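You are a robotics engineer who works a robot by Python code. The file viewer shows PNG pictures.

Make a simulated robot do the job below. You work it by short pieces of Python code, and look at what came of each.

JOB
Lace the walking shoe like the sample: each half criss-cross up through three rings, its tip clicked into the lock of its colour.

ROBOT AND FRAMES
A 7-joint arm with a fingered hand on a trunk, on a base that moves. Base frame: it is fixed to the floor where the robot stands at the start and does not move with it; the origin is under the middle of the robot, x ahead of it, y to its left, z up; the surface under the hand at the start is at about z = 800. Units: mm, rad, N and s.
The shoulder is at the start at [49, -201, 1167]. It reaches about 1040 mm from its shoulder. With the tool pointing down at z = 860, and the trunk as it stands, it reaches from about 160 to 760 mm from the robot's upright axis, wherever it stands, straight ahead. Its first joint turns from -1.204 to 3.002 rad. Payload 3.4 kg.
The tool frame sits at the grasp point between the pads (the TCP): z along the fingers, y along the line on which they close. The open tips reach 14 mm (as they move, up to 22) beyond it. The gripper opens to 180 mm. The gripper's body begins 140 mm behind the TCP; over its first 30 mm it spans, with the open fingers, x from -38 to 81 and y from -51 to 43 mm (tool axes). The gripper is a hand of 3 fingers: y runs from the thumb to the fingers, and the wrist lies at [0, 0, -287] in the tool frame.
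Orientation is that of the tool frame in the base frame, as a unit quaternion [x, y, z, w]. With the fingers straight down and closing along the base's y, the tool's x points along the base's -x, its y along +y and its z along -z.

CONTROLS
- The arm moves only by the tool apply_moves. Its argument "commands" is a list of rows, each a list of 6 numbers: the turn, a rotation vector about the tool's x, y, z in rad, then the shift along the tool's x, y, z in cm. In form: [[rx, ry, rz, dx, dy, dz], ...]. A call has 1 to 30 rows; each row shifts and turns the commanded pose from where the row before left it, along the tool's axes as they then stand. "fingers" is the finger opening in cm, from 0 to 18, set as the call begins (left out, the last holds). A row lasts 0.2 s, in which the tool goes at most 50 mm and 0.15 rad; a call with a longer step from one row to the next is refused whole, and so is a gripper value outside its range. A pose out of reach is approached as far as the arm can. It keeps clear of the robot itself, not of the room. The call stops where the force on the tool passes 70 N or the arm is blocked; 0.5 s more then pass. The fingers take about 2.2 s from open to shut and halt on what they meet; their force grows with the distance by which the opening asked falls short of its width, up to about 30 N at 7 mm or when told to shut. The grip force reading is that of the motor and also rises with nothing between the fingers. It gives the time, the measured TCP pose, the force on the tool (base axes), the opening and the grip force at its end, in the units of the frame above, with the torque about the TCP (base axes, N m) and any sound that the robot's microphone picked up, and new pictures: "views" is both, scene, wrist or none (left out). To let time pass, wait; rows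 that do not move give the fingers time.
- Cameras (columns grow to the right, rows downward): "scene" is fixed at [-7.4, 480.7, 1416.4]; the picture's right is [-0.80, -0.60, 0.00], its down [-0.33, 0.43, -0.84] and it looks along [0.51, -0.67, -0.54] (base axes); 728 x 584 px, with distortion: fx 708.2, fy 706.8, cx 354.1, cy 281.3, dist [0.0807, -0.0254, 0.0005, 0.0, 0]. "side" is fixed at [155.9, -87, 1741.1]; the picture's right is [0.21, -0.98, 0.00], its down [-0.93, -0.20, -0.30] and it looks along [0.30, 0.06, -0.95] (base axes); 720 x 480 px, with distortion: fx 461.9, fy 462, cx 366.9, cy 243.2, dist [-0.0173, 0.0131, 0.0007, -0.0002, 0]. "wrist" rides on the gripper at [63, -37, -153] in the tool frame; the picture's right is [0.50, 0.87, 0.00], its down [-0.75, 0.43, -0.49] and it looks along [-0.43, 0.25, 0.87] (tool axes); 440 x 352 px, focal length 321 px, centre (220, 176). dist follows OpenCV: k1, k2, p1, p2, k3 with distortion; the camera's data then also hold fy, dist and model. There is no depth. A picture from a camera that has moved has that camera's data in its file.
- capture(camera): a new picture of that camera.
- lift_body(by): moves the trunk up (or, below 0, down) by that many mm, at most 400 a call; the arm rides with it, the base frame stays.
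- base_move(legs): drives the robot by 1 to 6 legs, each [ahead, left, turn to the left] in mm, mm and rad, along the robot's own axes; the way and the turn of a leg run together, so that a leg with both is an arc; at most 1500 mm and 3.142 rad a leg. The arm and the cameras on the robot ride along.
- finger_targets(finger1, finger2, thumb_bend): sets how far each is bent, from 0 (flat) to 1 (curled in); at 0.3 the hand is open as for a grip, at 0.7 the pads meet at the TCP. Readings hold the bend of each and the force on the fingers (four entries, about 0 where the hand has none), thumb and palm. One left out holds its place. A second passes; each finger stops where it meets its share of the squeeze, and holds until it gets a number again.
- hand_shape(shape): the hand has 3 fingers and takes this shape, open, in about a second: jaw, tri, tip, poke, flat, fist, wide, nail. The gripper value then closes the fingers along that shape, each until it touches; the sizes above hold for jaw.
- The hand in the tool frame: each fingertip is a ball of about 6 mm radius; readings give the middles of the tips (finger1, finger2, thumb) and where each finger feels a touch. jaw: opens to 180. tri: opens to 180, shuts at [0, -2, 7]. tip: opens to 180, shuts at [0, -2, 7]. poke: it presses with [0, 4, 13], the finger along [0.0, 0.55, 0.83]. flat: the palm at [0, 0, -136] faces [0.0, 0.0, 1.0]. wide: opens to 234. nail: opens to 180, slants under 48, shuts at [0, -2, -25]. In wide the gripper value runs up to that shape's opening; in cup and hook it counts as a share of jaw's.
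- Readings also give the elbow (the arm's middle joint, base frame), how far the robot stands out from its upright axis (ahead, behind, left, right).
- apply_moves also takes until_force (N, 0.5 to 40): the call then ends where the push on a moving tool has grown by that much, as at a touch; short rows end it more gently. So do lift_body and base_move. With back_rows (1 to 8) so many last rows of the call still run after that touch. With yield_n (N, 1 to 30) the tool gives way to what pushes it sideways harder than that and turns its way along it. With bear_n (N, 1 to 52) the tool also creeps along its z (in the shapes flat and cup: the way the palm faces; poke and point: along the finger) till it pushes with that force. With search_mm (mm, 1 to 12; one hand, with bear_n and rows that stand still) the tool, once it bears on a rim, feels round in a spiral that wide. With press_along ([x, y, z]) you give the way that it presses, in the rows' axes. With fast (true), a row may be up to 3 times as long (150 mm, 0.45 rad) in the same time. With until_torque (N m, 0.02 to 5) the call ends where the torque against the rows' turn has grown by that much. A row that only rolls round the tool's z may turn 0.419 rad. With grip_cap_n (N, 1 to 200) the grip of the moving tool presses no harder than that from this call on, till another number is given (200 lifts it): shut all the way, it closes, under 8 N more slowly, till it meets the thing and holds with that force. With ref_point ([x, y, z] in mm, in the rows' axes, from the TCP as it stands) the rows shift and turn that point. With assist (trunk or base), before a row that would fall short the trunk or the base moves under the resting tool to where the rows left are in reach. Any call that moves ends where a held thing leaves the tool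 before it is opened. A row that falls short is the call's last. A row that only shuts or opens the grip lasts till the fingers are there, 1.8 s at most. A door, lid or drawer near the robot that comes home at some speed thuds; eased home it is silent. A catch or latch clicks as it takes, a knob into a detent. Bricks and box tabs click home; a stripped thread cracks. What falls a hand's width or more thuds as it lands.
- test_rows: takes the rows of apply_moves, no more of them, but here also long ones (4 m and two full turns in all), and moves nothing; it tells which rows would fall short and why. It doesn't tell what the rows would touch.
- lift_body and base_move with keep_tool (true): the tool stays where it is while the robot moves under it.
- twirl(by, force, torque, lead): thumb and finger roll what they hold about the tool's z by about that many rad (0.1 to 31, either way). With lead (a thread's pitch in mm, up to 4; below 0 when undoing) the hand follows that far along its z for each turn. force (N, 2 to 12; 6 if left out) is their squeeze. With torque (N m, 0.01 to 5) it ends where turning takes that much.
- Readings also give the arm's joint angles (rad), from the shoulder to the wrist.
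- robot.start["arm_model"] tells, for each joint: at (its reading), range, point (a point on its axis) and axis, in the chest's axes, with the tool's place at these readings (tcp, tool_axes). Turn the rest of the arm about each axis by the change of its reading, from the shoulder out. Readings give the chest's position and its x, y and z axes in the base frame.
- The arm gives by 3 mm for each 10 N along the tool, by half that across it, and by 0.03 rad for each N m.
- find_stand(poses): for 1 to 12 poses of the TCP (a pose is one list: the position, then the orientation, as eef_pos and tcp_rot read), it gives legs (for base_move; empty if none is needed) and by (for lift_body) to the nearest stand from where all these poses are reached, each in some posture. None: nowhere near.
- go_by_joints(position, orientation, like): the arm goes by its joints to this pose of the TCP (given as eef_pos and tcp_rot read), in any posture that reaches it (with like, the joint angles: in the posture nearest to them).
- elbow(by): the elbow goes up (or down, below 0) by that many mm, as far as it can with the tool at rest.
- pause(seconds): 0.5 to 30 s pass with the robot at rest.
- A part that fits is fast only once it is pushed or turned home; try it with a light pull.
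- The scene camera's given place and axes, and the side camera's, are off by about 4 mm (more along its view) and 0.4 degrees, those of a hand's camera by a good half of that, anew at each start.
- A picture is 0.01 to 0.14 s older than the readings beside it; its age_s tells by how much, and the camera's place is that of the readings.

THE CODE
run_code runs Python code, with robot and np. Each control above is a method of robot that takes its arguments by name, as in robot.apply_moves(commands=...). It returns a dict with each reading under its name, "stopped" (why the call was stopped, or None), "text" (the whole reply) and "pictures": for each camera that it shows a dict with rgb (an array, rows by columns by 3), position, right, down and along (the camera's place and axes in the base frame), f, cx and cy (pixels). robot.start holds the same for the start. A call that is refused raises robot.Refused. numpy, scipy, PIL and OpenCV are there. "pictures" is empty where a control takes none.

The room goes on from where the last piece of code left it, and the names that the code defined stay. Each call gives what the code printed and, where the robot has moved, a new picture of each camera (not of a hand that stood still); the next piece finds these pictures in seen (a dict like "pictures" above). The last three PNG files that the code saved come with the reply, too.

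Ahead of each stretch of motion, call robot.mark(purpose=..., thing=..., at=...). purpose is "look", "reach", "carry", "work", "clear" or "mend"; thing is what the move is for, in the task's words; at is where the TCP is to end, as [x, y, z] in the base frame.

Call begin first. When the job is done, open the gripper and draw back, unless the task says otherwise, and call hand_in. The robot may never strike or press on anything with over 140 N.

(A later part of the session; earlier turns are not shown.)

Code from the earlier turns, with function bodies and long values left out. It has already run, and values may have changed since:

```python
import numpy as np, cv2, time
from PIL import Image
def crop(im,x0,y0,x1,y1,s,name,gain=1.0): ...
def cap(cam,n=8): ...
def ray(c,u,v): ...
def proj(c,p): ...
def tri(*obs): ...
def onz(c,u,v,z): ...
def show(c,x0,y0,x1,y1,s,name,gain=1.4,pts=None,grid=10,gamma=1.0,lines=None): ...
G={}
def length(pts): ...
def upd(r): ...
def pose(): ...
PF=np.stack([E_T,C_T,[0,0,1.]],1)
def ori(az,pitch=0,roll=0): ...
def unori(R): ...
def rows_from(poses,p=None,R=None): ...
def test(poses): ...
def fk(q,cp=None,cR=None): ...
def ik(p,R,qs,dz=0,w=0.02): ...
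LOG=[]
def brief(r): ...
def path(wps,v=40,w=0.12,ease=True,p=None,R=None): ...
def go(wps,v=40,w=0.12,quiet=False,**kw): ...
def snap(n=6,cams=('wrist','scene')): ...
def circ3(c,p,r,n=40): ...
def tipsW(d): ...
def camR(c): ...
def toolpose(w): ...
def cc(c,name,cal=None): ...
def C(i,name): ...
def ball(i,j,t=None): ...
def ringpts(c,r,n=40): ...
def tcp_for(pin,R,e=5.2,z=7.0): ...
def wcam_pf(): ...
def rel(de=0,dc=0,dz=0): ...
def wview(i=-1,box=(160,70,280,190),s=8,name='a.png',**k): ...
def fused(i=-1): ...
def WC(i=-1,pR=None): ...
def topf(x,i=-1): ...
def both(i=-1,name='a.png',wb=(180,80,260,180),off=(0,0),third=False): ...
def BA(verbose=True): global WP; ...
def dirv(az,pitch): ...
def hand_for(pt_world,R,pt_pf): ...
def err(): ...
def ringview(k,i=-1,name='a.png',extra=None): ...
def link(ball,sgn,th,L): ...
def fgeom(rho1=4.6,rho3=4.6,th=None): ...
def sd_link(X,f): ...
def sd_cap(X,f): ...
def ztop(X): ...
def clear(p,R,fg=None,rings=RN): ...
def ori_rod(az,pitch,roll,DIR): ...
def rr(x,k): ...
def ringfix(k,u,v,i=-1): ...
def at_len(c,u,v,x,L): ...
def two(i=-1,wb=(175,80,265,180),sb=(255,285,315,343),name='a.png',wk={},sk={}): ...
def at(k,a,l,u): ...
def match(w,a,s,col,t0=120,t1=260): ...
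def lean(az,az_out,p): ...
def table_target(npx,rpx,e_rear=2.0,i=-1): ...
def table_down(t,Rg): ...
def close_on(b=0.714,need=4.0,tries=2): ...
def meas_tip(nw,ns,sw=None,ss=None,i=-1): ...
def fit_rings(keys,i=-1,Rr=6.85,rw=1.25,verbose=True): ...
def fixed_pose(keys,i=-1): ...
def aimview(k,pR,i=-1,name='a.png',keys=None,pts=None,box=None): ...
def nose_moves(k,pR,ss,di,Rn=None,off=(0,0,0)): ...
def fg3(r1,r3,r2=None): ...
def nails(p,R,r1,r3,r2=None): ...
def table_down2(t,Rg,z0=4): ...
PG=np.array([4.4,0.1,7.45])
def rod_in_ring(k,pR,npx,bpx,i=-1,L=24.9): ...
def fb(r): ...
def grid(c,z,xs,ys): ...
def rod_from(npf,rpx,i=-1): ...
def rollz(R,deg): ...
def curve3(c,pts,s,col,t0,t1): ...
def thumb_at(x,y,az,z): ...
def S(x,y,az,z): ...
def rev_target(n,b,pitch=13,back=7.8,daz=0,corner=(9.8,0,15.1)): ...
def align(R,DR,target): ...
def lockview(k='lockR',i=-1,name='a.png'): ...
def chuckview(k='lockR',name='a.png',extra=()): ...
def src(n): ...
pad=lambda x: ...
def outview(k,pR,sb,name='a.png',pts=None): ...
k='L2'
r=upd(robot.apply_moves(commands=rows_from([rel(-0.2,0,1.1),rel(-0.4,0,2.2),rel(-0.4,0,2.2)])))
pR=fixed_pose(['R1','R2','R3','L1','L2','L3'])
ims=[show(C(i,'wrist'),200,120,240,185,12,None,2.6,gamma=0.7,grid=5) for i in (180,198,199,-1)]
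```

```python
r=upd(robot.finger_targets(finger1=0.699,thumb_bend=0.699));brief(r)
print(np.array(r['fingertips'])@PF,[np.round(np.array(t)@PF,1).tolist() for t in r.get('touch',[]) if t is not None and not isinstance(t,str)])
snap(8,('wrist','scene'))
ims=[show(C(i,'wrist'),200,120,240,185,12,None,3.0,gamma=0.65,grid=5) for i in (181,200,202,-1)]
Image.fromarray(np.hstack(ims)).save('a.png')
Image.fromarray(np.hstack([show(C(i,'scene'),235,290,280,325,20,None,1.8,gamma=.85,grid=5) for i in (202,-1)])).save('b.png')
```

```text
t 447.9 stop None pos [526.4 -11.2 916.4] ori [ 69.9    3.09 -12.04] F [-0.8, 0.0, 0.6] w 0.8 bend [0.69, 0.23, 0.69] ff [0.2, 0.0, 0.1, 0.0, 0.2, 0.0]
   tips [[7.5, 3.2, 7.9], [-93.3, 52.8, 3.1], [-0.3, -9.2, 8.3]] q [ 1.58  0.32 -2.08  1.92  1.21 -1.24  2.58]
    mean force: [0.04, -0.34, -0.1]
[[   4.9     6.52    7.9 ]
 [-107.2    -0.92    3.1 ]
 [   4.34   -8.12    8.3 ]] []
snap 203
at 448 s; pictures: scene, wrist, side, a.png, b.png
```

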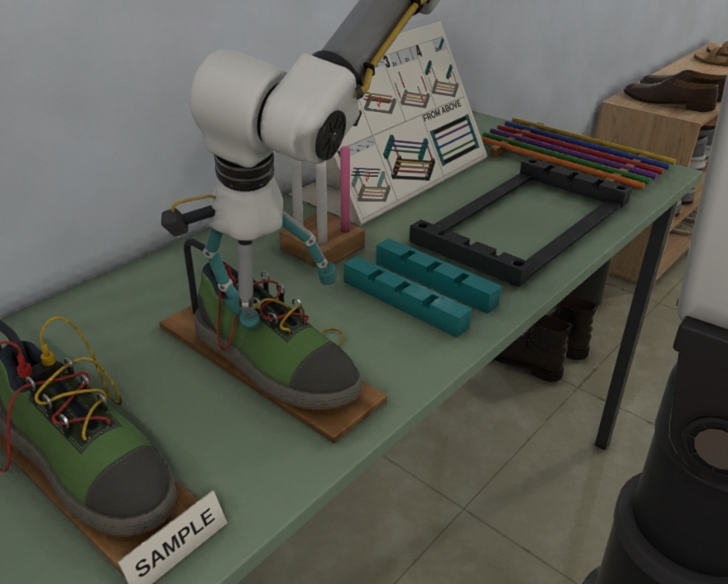

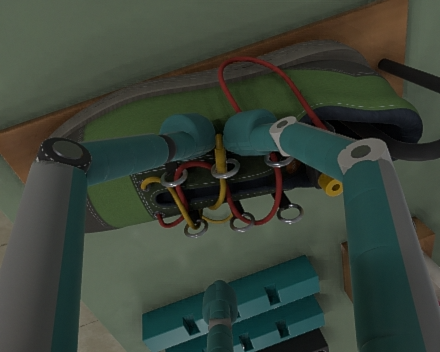

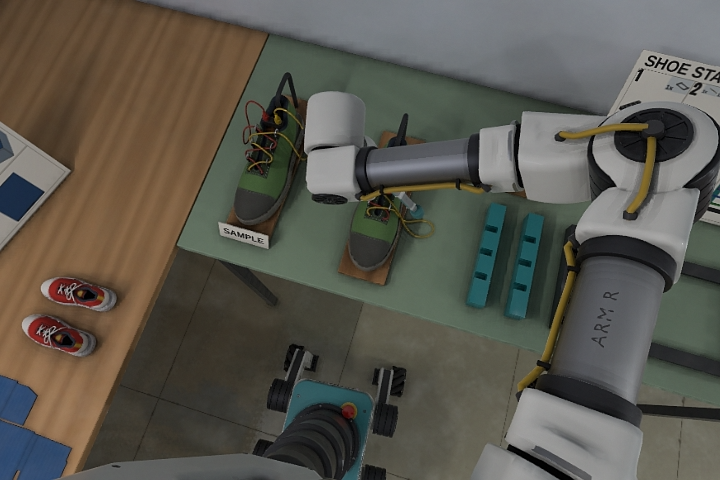

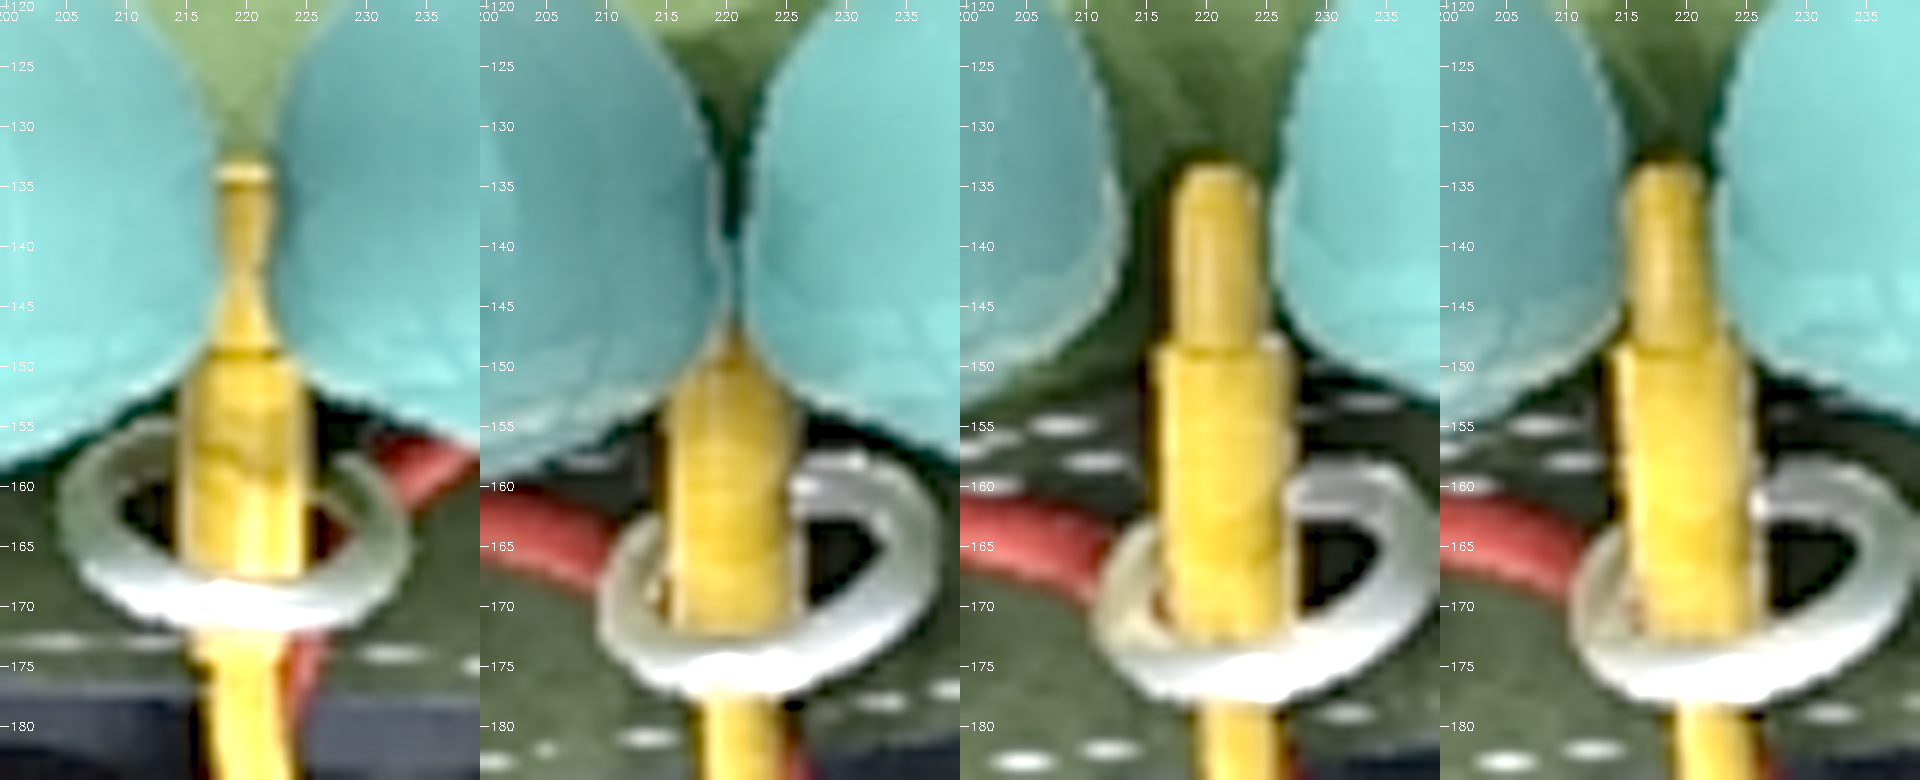

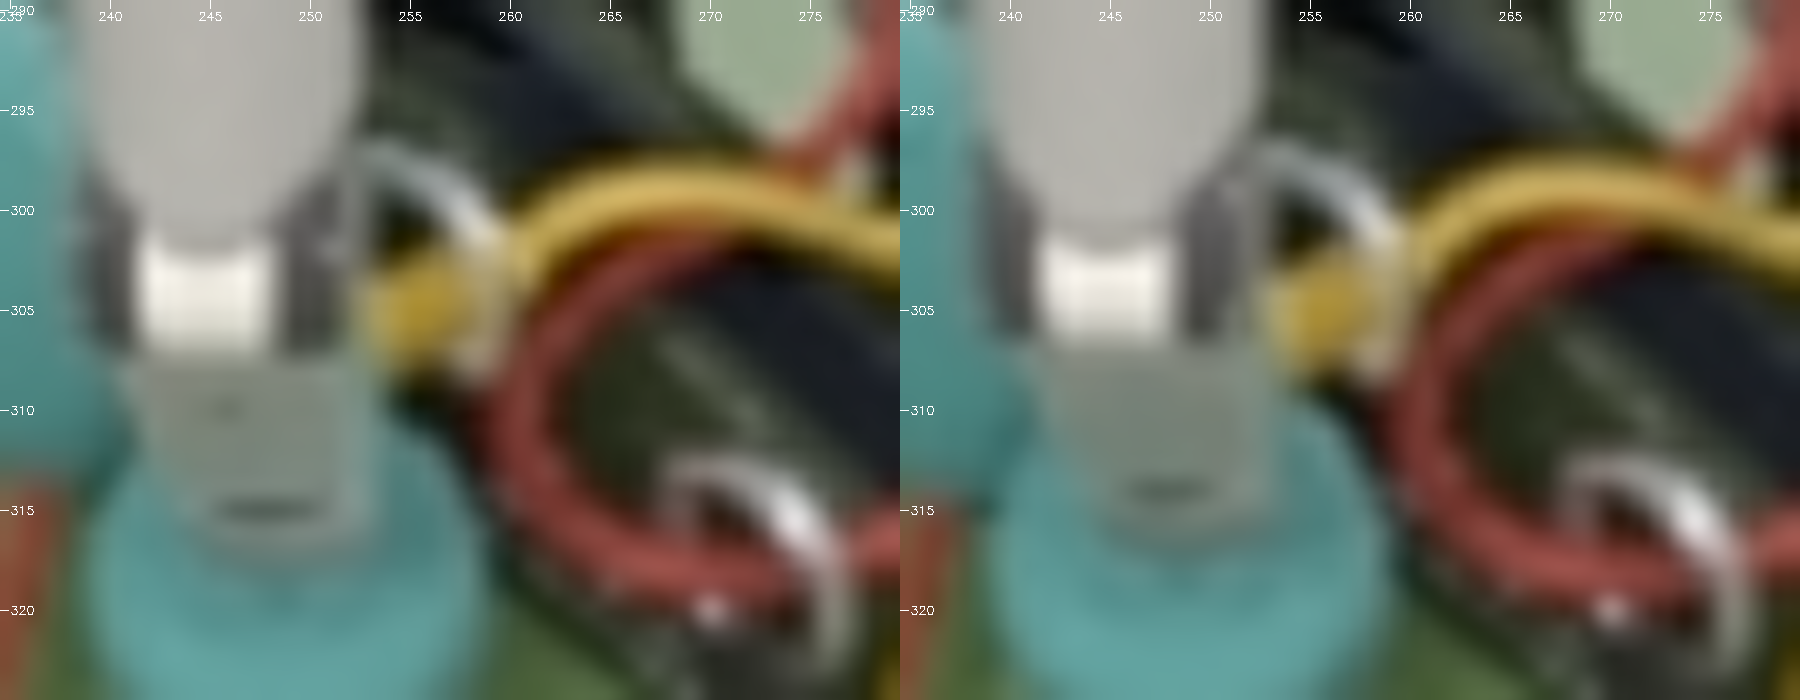

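```python
r=upd(robot.finger_targets(finger1=0.701,thumb_bend=0.701));brief(r)
print(np.array(r['fingertips'])@PF,[np.round(np.array(t)@PF,1).tolist() for t in r.get('touch',[]) if t is not None and not isinstance(t,str)])
snap(8,('wrist','scene'))
ims=[show(C(i,'wrist'),200,120,240,185,12,None,3.0,gamma=0.65,grid=5) for i in (181,200,203,-1)]
Image.fromarray(np.hstack(ims)).save('a.png')
Image.fromarray(np.hstack([show(C(i,'scene'),235,290,280,325,20,None,1.8,gamma=.85,grid=5) for i in (203,-1)])).save('b.png')
```

```text
t 448.8 stop None pos [526.4 -11.2 916.4] ori [ 69.9    3.09 -12.04] F [0.5, 0.5, 0.2] w 0.1 bend [0.69, 0.23, 0.7] ff [2.1, 0.0, 0.0, 0.0, 2.1, 0.0]
   tips [[7.6, 4.8, 7.6], [-93.3, 52.8, 3.1], [0.1, -7.5, 6.6]] q [ 1.58  0.32 -2.08  1.92  1.21 -1.24  2.58]
    mean force: [0.09, -0.24, -0.03] | touch: [[3.6, 1.0, 7.3], -, [2.9, -3.3, 6.7]]
[[   4.18    7.96    7.6 ]
 [-107.2    -0.92    3.1 ]
 [   3.84   -6.45    6.6 ]] [[2.6, 2.7, 7.3], [4.2, -1.4, 6.7]]
snap 204
at 449 s; pictures: scene, wrist, side, a.png, b.png
```

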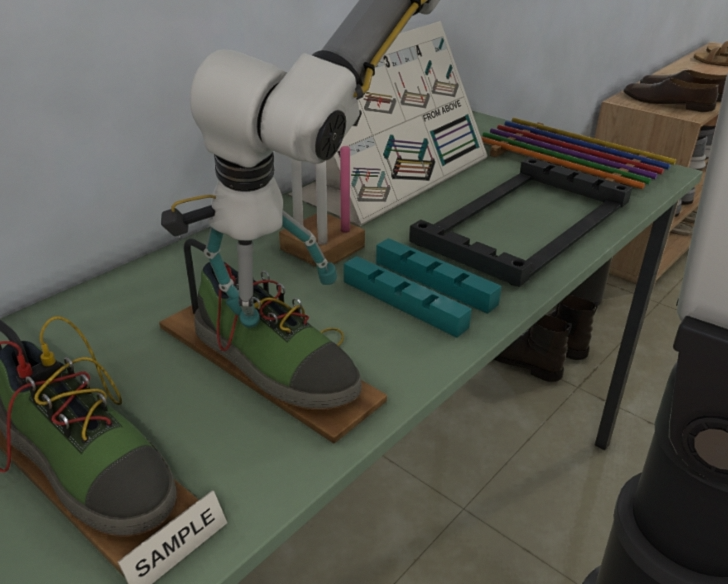

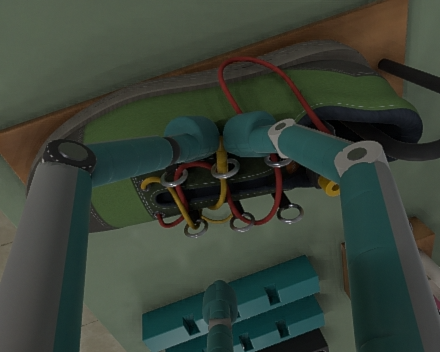

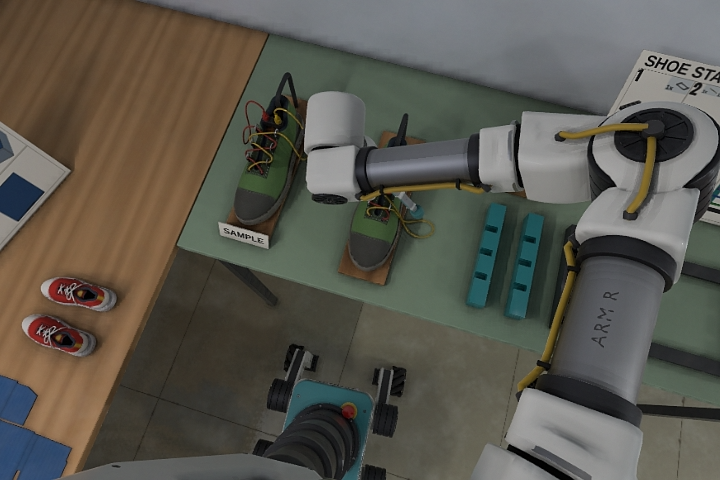

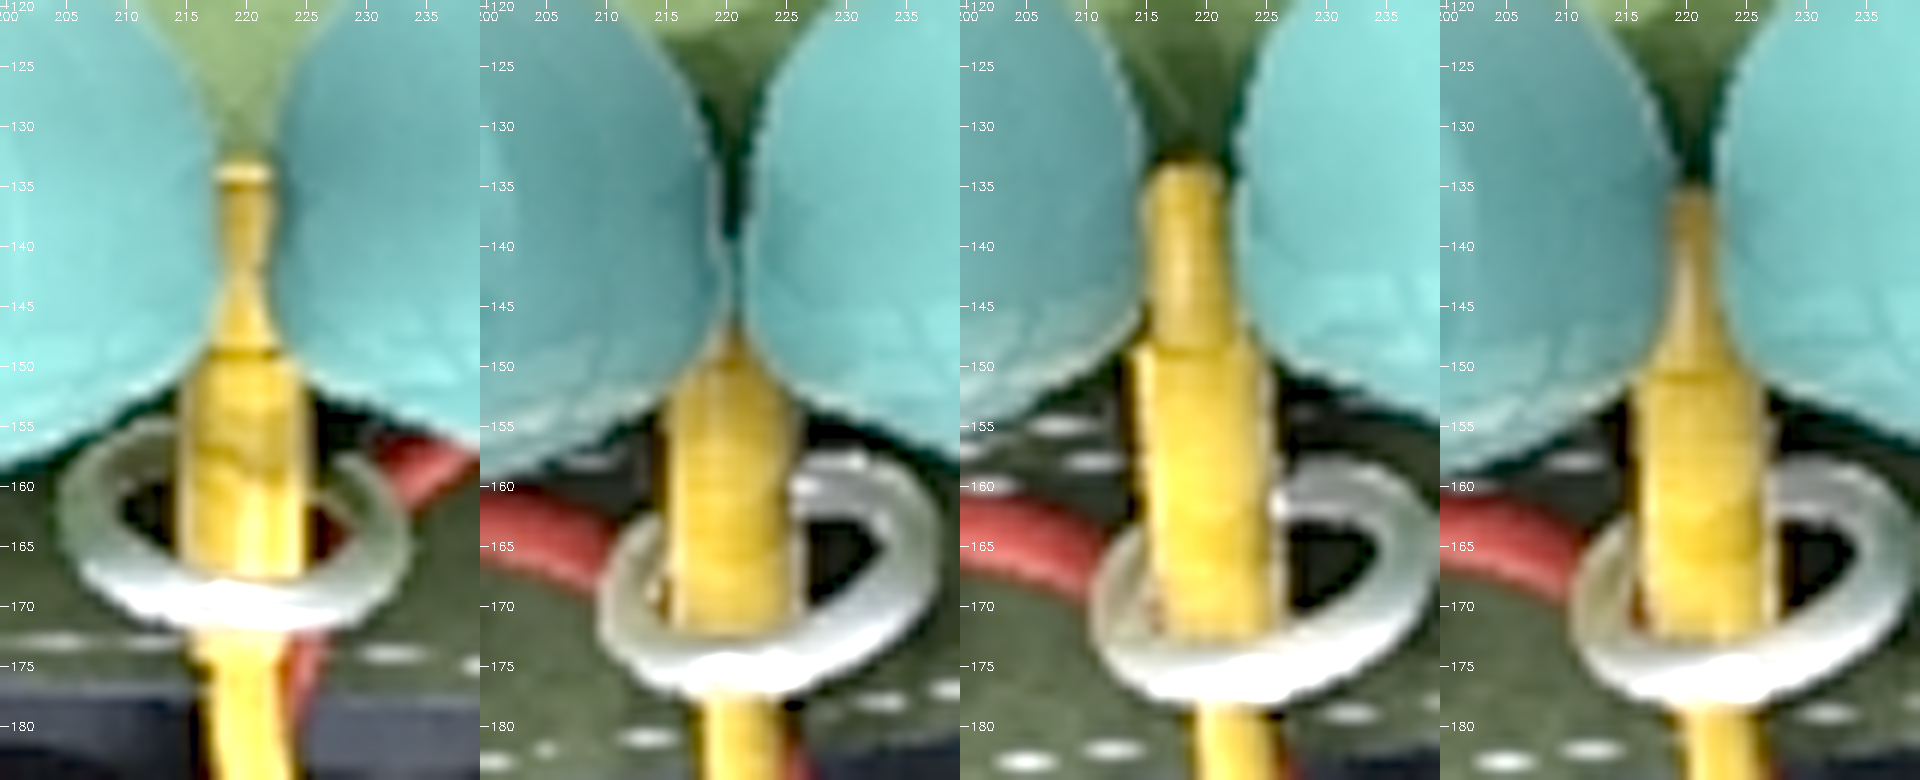

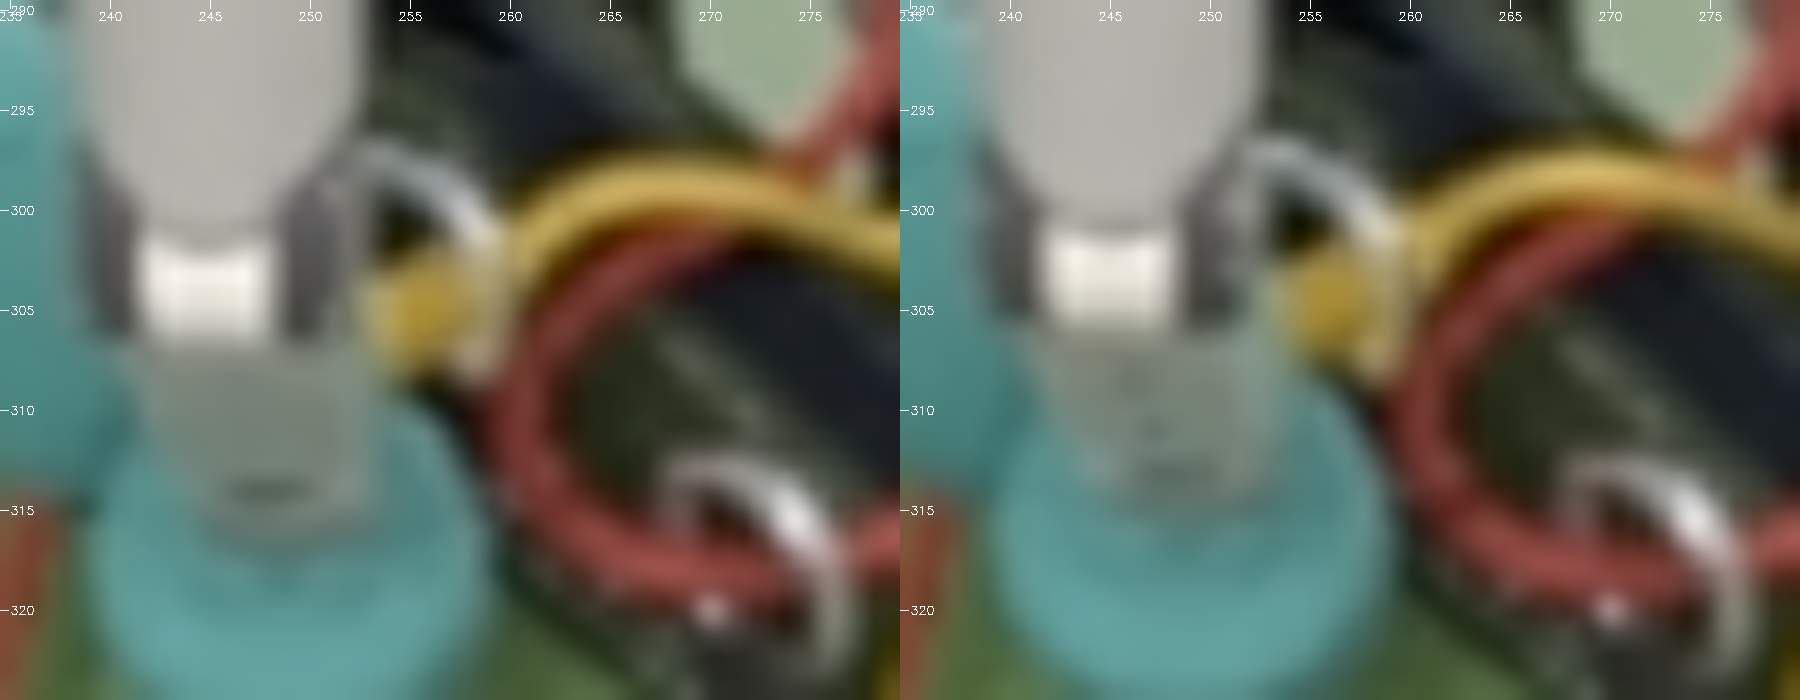

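```python
print('red loop',tri((C(169,'scene'),223,350.5),(C(169,'side'),358.5,184.3)))
p,R=pose();Rl=ori(151);d0=dirv(72,12)
first=[(p+3*d0+[0,0,0.6],R),(p+9*d0+[0,0,2.0],R)]
wp=[(p+22*d0+[0,0,10],ori(74,9,-10)),(np.array([522,48,948.]),ori(92,13,-5)),(np.array([468,92,938.]),ori(124,8,0)),(np.array([415,100,885.]),ori(146,2,0)),(np.array([403,100,832.]),Rl)]
poses=first+path(wp,30,0.13,p=first[-1][0],R=R)+[(np.array([402,100.5,822.]),Rl),(np.array([401.3,101,817.6]),Rl)]
for p_,R_ in poses:
    f2=p_+R_@PF@np.array([-107,0,3.]);print(np.round(p_),np.round(f2),np.round(rr(f2,'L2')),round(float(f2[2]-ztop(f2[None])[0])) if abs(rr(f2,'R1')[1]-21)<50 else '')
test(poses)
```

```text
red loop (array([555.34,  16.3 , 848.21]), [0.2, 0.2])
[527.  -8. 916.] [ 491. -109.  919.] [-29. -92.   4.] 
[529.  -3. 917.] [ 493. -104.  919.] [-27. -86.   4.] 
[531.   3. 919.] [498. -99. 927.] [-22. -80.  12.] 
[531.  17. 927.] [508. -87. 942.] [-13. -68.  27.] 96
[527.  32. 937.] [517. -73. 956.] [ -5. -54.  40.] 69
[522.  47. 948.] [526. -58. 969.] [  2. -38.  53.] 66
[510.  58. 946.] [527. -46. 965.] [  3. -26.  50.] 59
[498.  67. 944.] [528. -34. 961.] [  3. -14.  46.] 55
[486.  77. 941.] [528. -20. 957.] [ 2.  0. 41.] 57
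[474.  87. 939.] [528.  -4. 952.] [ 1. 16. 37.] 71
[459.  93. 929.] [524.   9. 939.] [-4. 29. 23.] 99
[442.  96. 912.] [517.  20. 919.] [-11.  39.   3.] 
[426.  98. 896.] [509.  32. 898.] [-20.  50. -17.] 
[413. 100. 874.] [502.  42. 874.] [-28.  60. -41.] 
[406. 100. 846.] [499.  46. 844.] [-32.  64. -71.] 
[403. 100. 832.] [497.  48. 829.] [-34.  66. -87.] 
[402. 100. 822.] [496.  49. 819.] [-35.  66. -97.] 
[401. 101. 818.] [495.  49. 815.] [ -36.   67. -101.] 
every row is in reach
fingertips at the last pose, as now bent (base frame): [[402.0, 111.0, 810.0], [495.0, 50.0, 815.0], [396.0, 99.0, 811.0]]
at 449 s; pictures: scene, wrist, side
```

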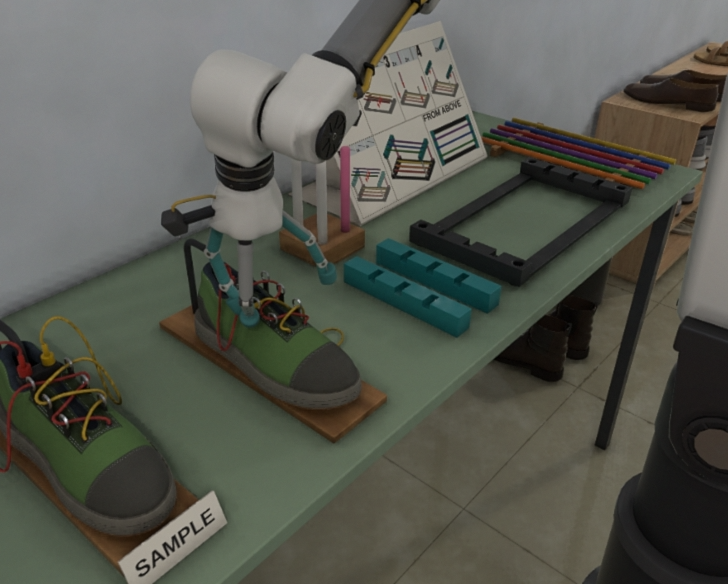

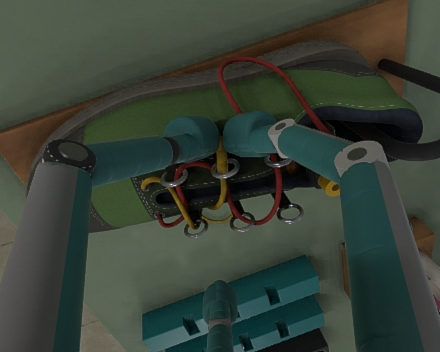

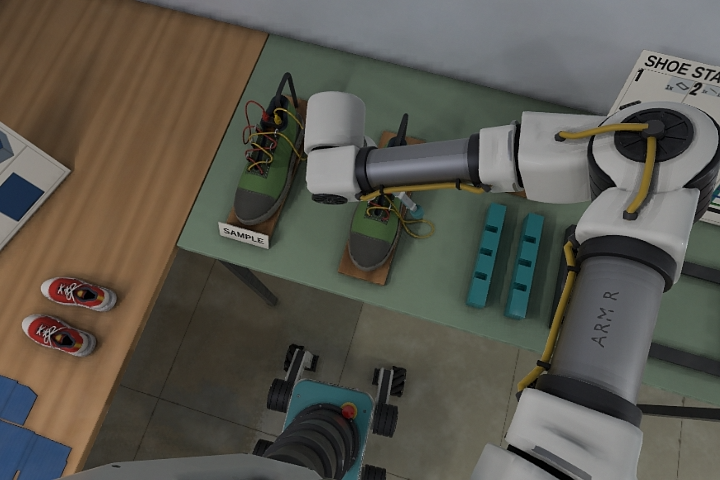

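```python
robot.mark(purpose='carry',thing='yellow lace through the second left ring',at=[float(x) for x in poses[-1][0]])
r=upd(robot.apply_moves(commands=rows_from(poses)));brief(r)
snap(4,('wrist','scene','side'))
both(wb=(180,100,260,200))
```

```text
t 453.0 stop None pos [399.8 102.4 818.2] ori [151.18   0.23   0.  ] F [-0.5, -0.3, 0.2] w 0.1 bend [0.69, 0.23, 0.7] ff [2.1, 0.0, 0.1, 0.1, 2.1, 0.0]
   tips [[7.6, 4.8, 7.6], [-93.3, 52.8, 3.1], [0.1, -7.5, 6.6]] q [ 1.44  0.1  -2.17  1.85  1.23 -1.04  1.35]
    touch: [[3.9, 1.3, 7.4], -, [2.1, -1.9, 7.2]] | joints allow a turn about the tool's z of: [2.793, -4.363]
snap 205
at 453 s; pictures: scene, wrist, side, a.png
```

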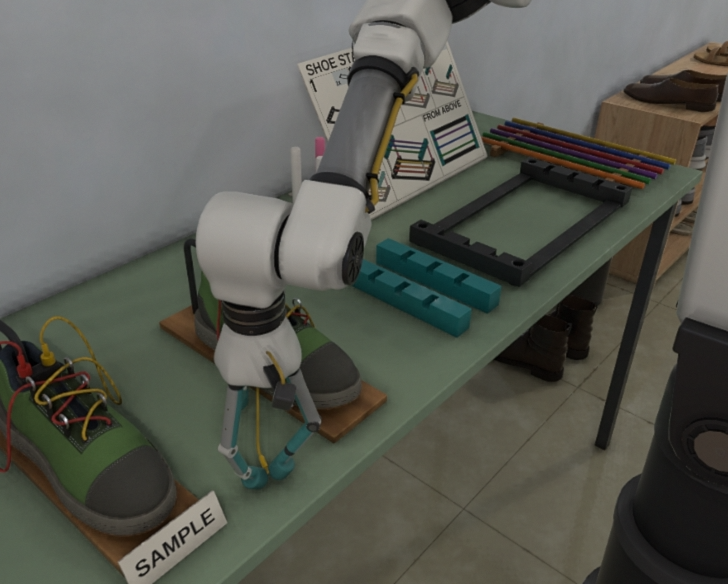

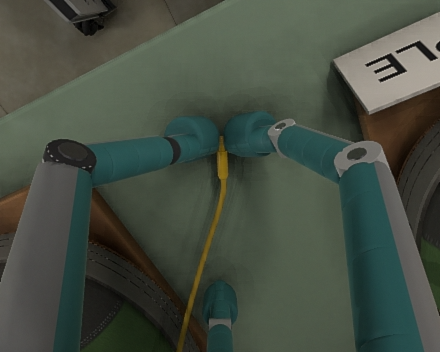

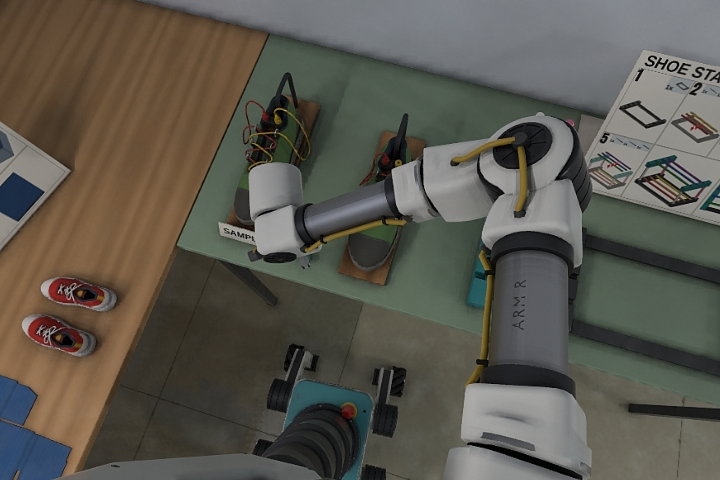

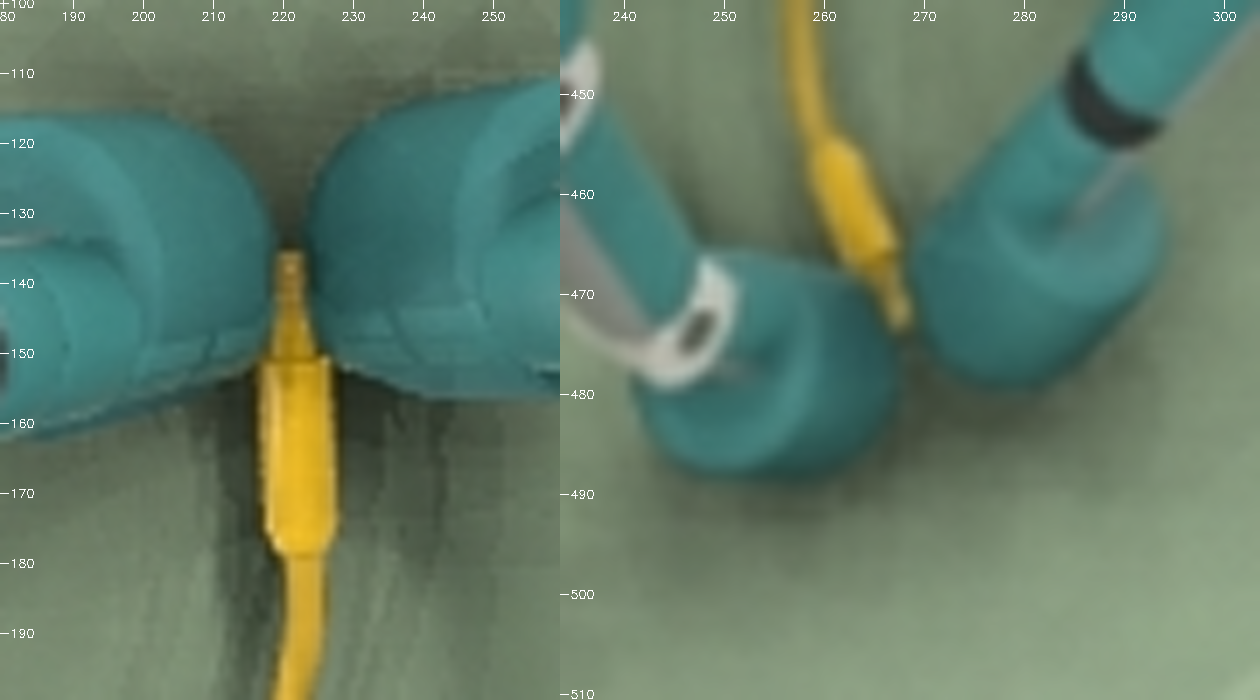

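```python
robot.mark(purpose='reach',thing='yellow tip by its sleeve',at=[417.,92.,815.])
r=upd(robot.finger_targets(finger1=0.665,thumb_bend=0.665));brief(r)
snap(6,('wrist','scene'))
both(wb=(180,100,260,210))
```

```text
t 454.3 stop None pos [399.9 102.2 818.3] ori [151.18   0.23   0.  ] F [0.8, -0.6, 0.6] w 6.5 bend [0.66, 0.23, 0.69] ff [0.1, 0.0, 0.1, 0.0, 0.1, 0.1]
   tips [[11.7, 7.8, 8.6], [-93.3, 52.8, 3.1], [0.9, -10.2, 7.5]] q [ 1.44  0.1  -2.17  1.85  1.23 -1.04  1.35]
    mean force: [-0.31, 0.01, 0.11]
snap 206
at 455 s; pictures: scene, wrist, side, a.png
```

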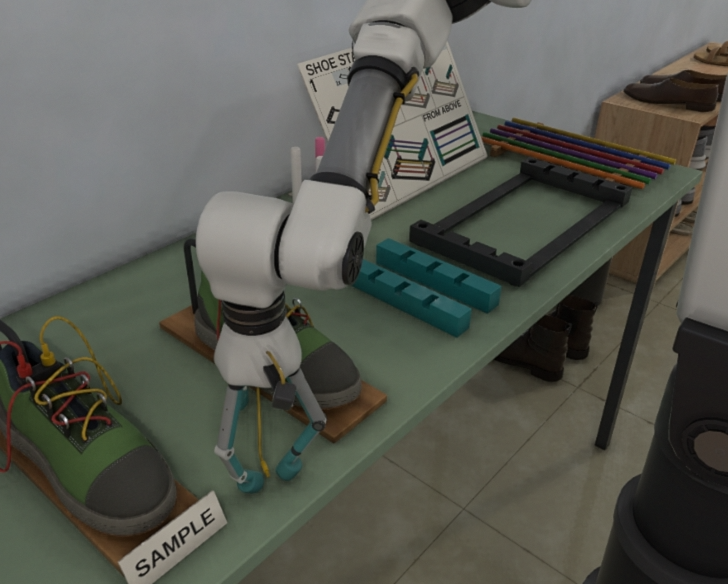

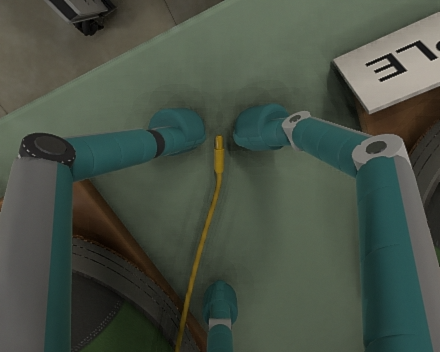

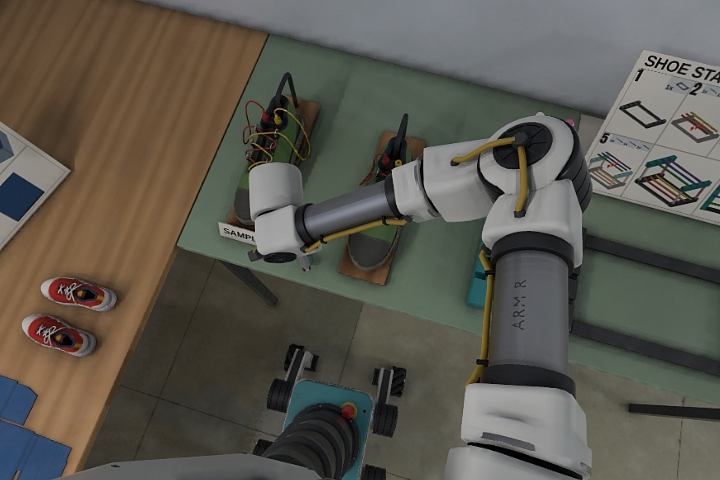

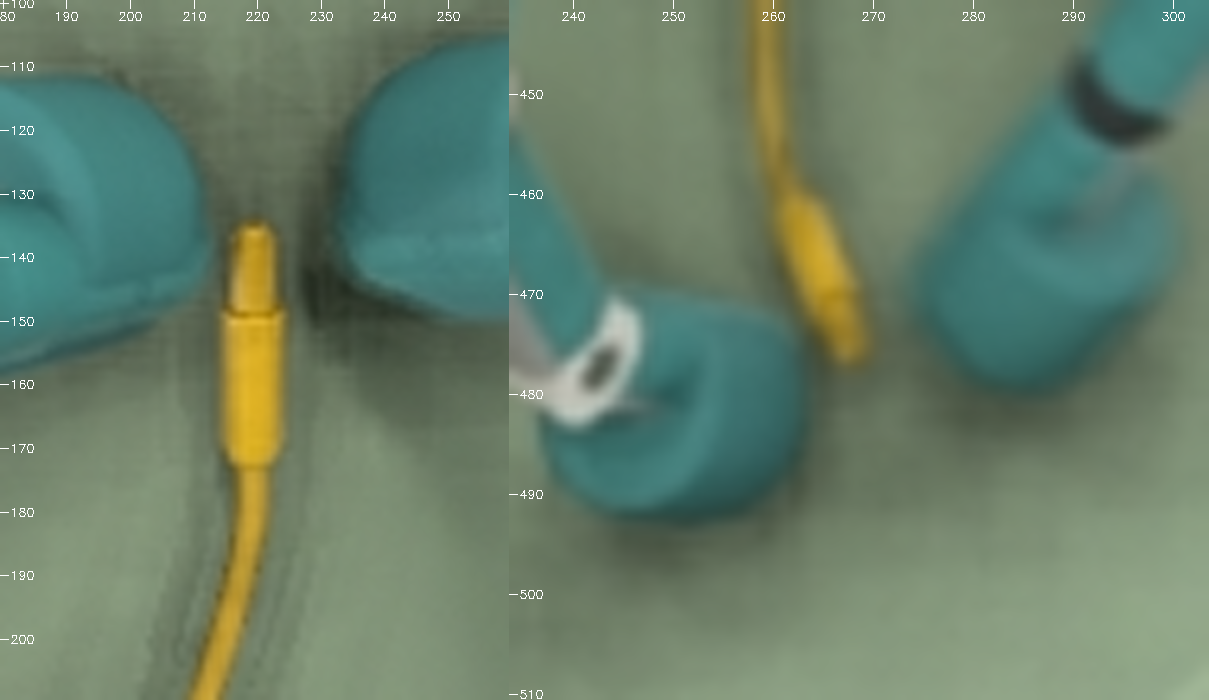

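```python
def slide_pick(npx,rpx,roll=-0.3):
    t,Rg=table_target(npx,rpx)
    Rg=ori(unori(Rg)[0],0,roll)
    robot.mark(purpose='reach',thing='yellow tip by its sleeve',at=[float(x) for x in t])
    poses=path([(t+[0,0,2.6],Rg)],7,0.05)
    r=upd(robot.apply_moves(commands=rows_from(poses),grip_cap_n=12))
    p,R=pose()
    r=upd(robot.apply_moves(commands=rows_from([(p+[0,0,-z],R) for z in (0.9,1.6,2.2,2.7,3.2,3.7,4.2,4.7,5.2)]),until_force=1.3));brief(r)
    snap(6,('wrist',));print(fused()[0],t)
    wview(box=(180,85,260,185),s=9,pts=np.array([[219.6,97.8],[219.6,141.7]]))
slide_pick((219.4,134.2),(219.2,173.3))
```

```text
tip length 25.4 az 150.8 tcp [419.93  91.84 815.2 ]
t 458.8 stop stopped in row 8: the force on the tool changed by as much as was asked; the commanded pose now lies on the row's line, as far along as the tool got pos [419.5  91.3 814.2] ori [150.82   0.    -0.11] F [-0.4, -0.9, 1.1] w 11.5 bend [0.66, 0.23, 0.66] ff [0.1, 0.1, 0.0, 0.1, 0.0, 0.0]
   tips [[13.2, 8.3, 6.5], [-93.3, 52.8, 3.1], [0.0, -15.9, 7.5]] q [ 1.44  0.12 -2.16  1.82  1.25 -1.03  1.29]
    joints allow a turn about the tool's z of: [2.793, -4.363] | stopped in row 8: the force on the tool changed by as much as was asked; the commanded pose now lies on the row's line, as far along as the tool got
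snap 207
[420.01  91.39 814.14] [419.2   91.33 815.25]
at 459 s; pictures: scene, wrist, side, a.png
```

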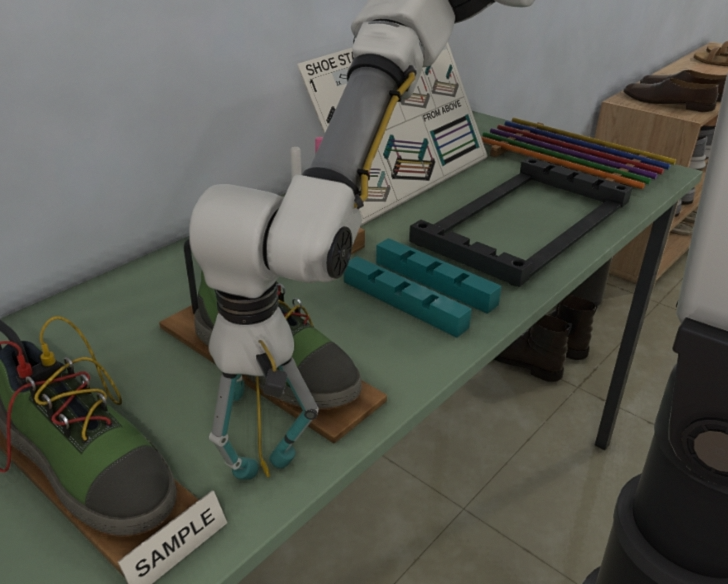

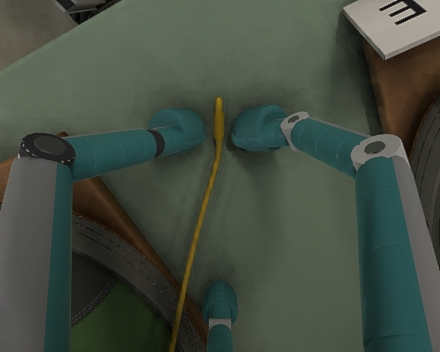

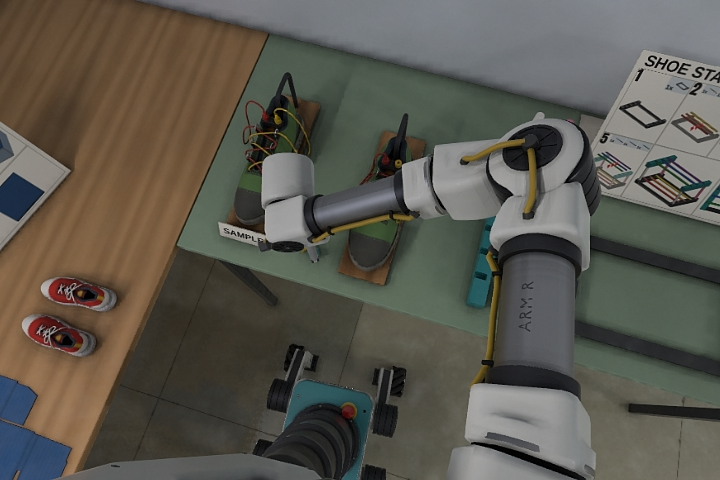

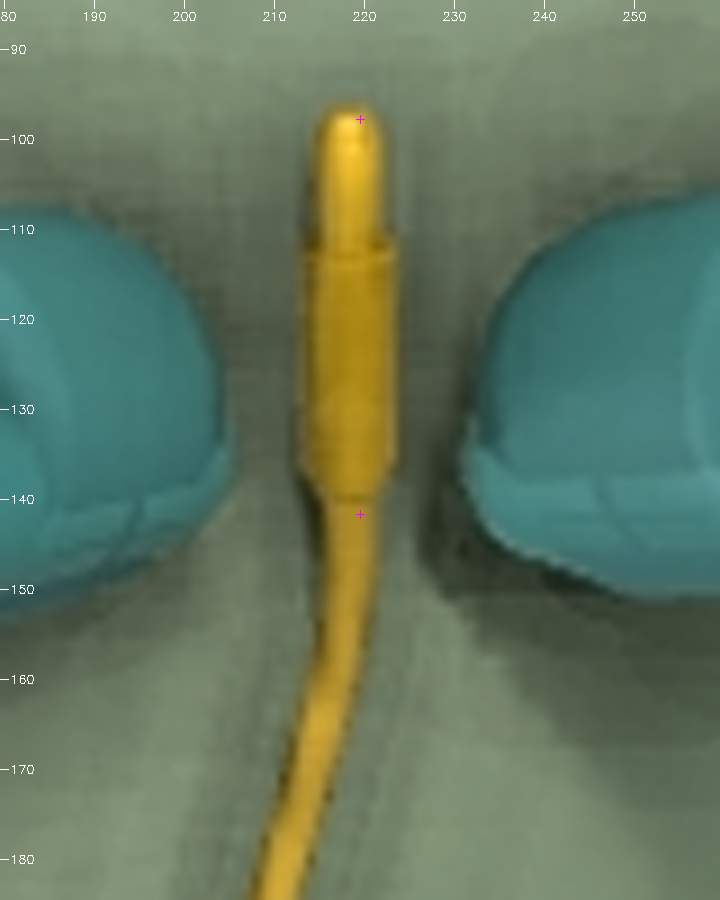

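```python
p,R=pose();e_=R@PF@np.array([0.85,-0.55,0]);e_[2]=0.0
r=upd(robot.apply_moves(commands=rows_from([(p+e_,R)]*2)));brief(r)
snap(4,('wrist',))
if r['finger forces'][0]+r['finger forces'][4]<0.7:
    r=upd(robot.finger_targets(finger1=0.715,thumb_bend=0.715));brief(r);print(np.array(r['fingertips'])@PF)
snap(4,('wrist',))
ims=[show(C(i,'wrist'),190,85,250,175,8,None,2.2,gamma=.85,grid=5) for i in (186,-2,-1)]
Image.fromarray(np.hstack(ims)).save('a.png')
```

```text
t 459.4 stop None pos [420.2  91.5 815.2] ori [150.77   0.    -0.11] F [0.4, -0.6, 0.2] w 12.0 bend [0.66, 0.23, 0.66] ff [0.0, 0.1, 0.1, 0.1, 0.1, 0.1]
   tips [[14.0, 7.6, 7.1], [-93.3, 52.8, 3.1], [0.0, -15.9, 7.5]] q [ 1.44  0.12 -2.16  1.82  1.24 -1.03  1.29]
    joints allow a turn about the tool's z of: [2.793, -4.363]
snap 208
t 460.7 stop None pos [420.1  91.7 815.6] ori [150.77  -0.11  -0.23] F [-0.8, -0.4, 3.5] w 0.2 bend [0.7, 0.23, 0.71] ff [5.9, 0.0, 0.0, 0.0, 6.1, 0.0]
   tips [[4.8, 3.9, 7.1], [-93.3, 52.8, 3.1], [0.3, -2.9, 5.9]] q [ 1.44  0.12 -2.16  1.82  1.24 -1.03  1.29]
    mean force: [-0.5, -0.04, 1.21] | touch: [[4.5, 1.4, 11.6], -, [2.1, -1.9, 10.5]]
[[   2.21    5.78    7.1 ]
 [-107.2    -0.92    3.1 ]
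 [   1.71   -2.36    5.9 ]]
snap 209
at 461 s; pictures: scene, wrist, side, a.png
```

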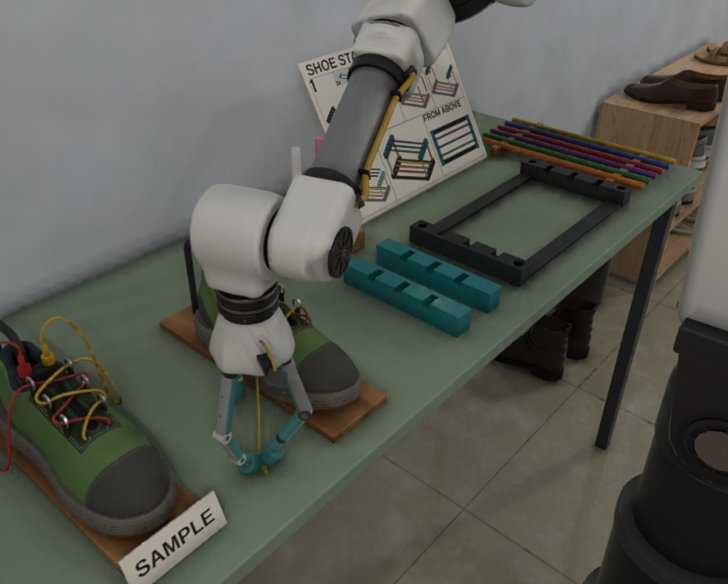

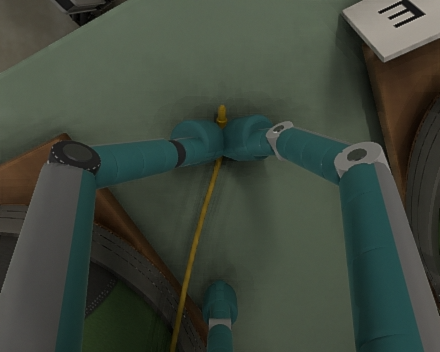

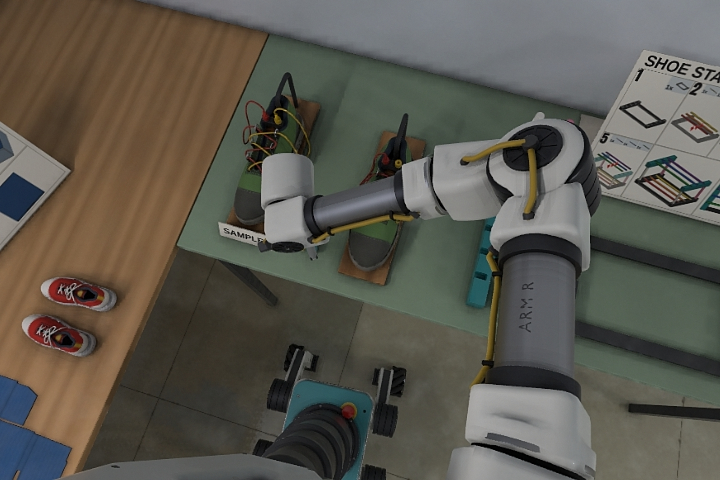

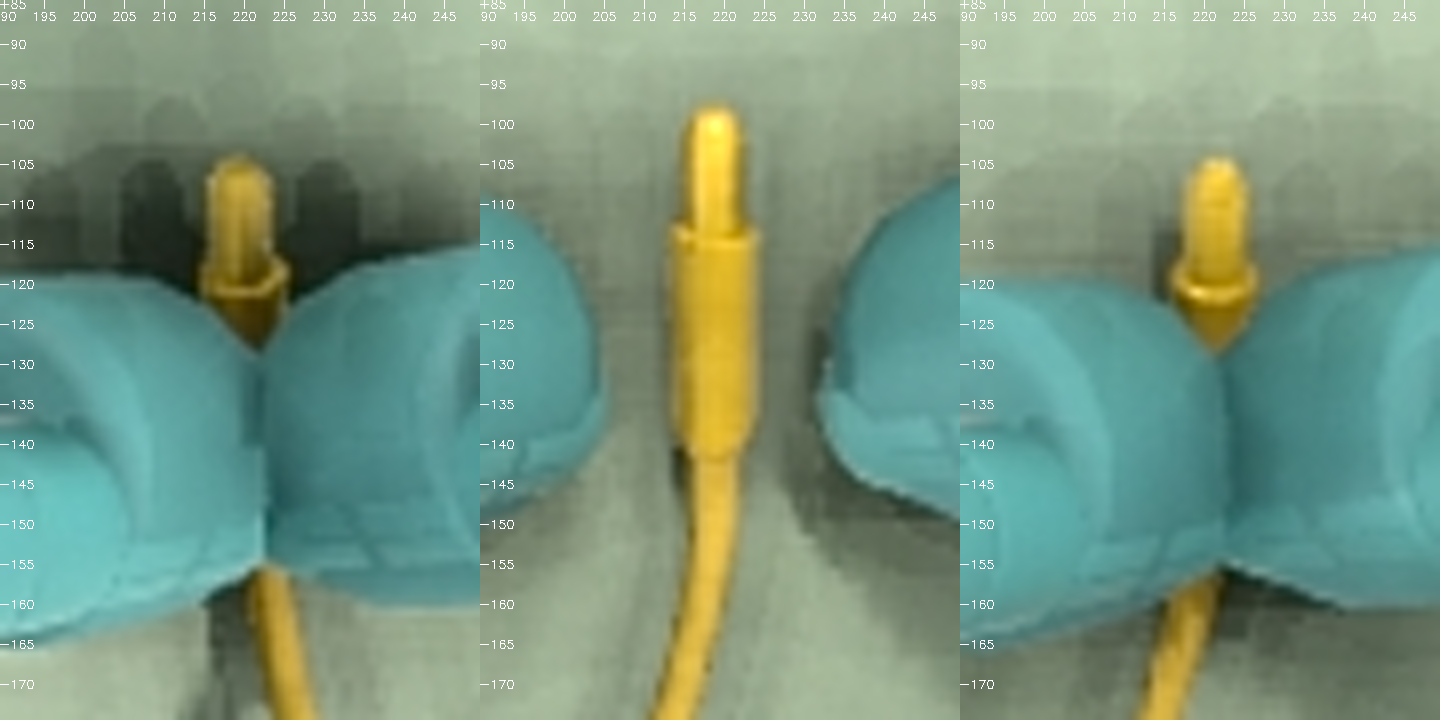

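```python
p,R=pose()
top=np.array([452,72,1178.])
wp=[(p+[0,0,25],R),(np.array([428,88,930.]),ori(150)),(top,ori(150,-8,0))]
poses=[(p+[0,0,3],R)]+path(wp,28,0.1,p=p+[0,0,3],R=R)
print(np.linalg.norm(top-G['L2']),len(poses));test(poses)
robot.mark(purpose='work',thing='yellow lace, drawing it snug through the second left ring',at=[float(x) for x in top])
r=upd(robot.apply_moves(commands=rows_from(poses)));brief(r);print(np.array(r['fingertips'])@PF)
snap(8,('wrist','scene','side'));print(np.linalg.norm(fused()[0]-G['L2']))
a=show(C(-1,'scene'),235,265,335,355,9,None,1.7,gamma=.9);b=wview(name=None,box=(185,85,255,175),s=9)
Image.fromarray(np.hstack([a,b])).save('a.png')
show(C(-1,'side'),355,150,430,240,10,'b.png',1.8,gamma=.9);
```

```text
287.69062455092467 15
every row is in reach
fingertips at the last pose, as now bent (base frame): [[452.0, 78.0, 1170.0], [543.0, 18.0, 1158.0], [449.0, 70.0, 1171.0]]
t 464.3 stop None pos [ 452.9   68.9 1177.1] ori [149.82  -7.91   0.13] F [0.9, 0.5, 0.3] w 0.2 bend [0.7, 0.23, 0.71] ff [6.7, 0.0, 0.1, 0.0, 6.7, 0.0]
   tips [[5.3, 3.1, 7.6], [-93.3, 52.8, 3.1], [-0.3, -4.0, 7.2]] q [ 1.91  0.34 -1.66  1.9   2.   -1.44  1.  ]
    touch: [[6.1, -1.6, 12.1], -, [2.8, -4.1, 11.5]] | joints allow a turn about the tool's z of: [2.618, -4.014]
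[[   3.04    5.33    7.6 ]
 [-107.2    -0.92    3.1 ]
 [   1.74   -3.61    7.2 ]]
snap 210
285.6258580492111
at 464 s; pictures: scene, wrist, side, a.png, b.png
```

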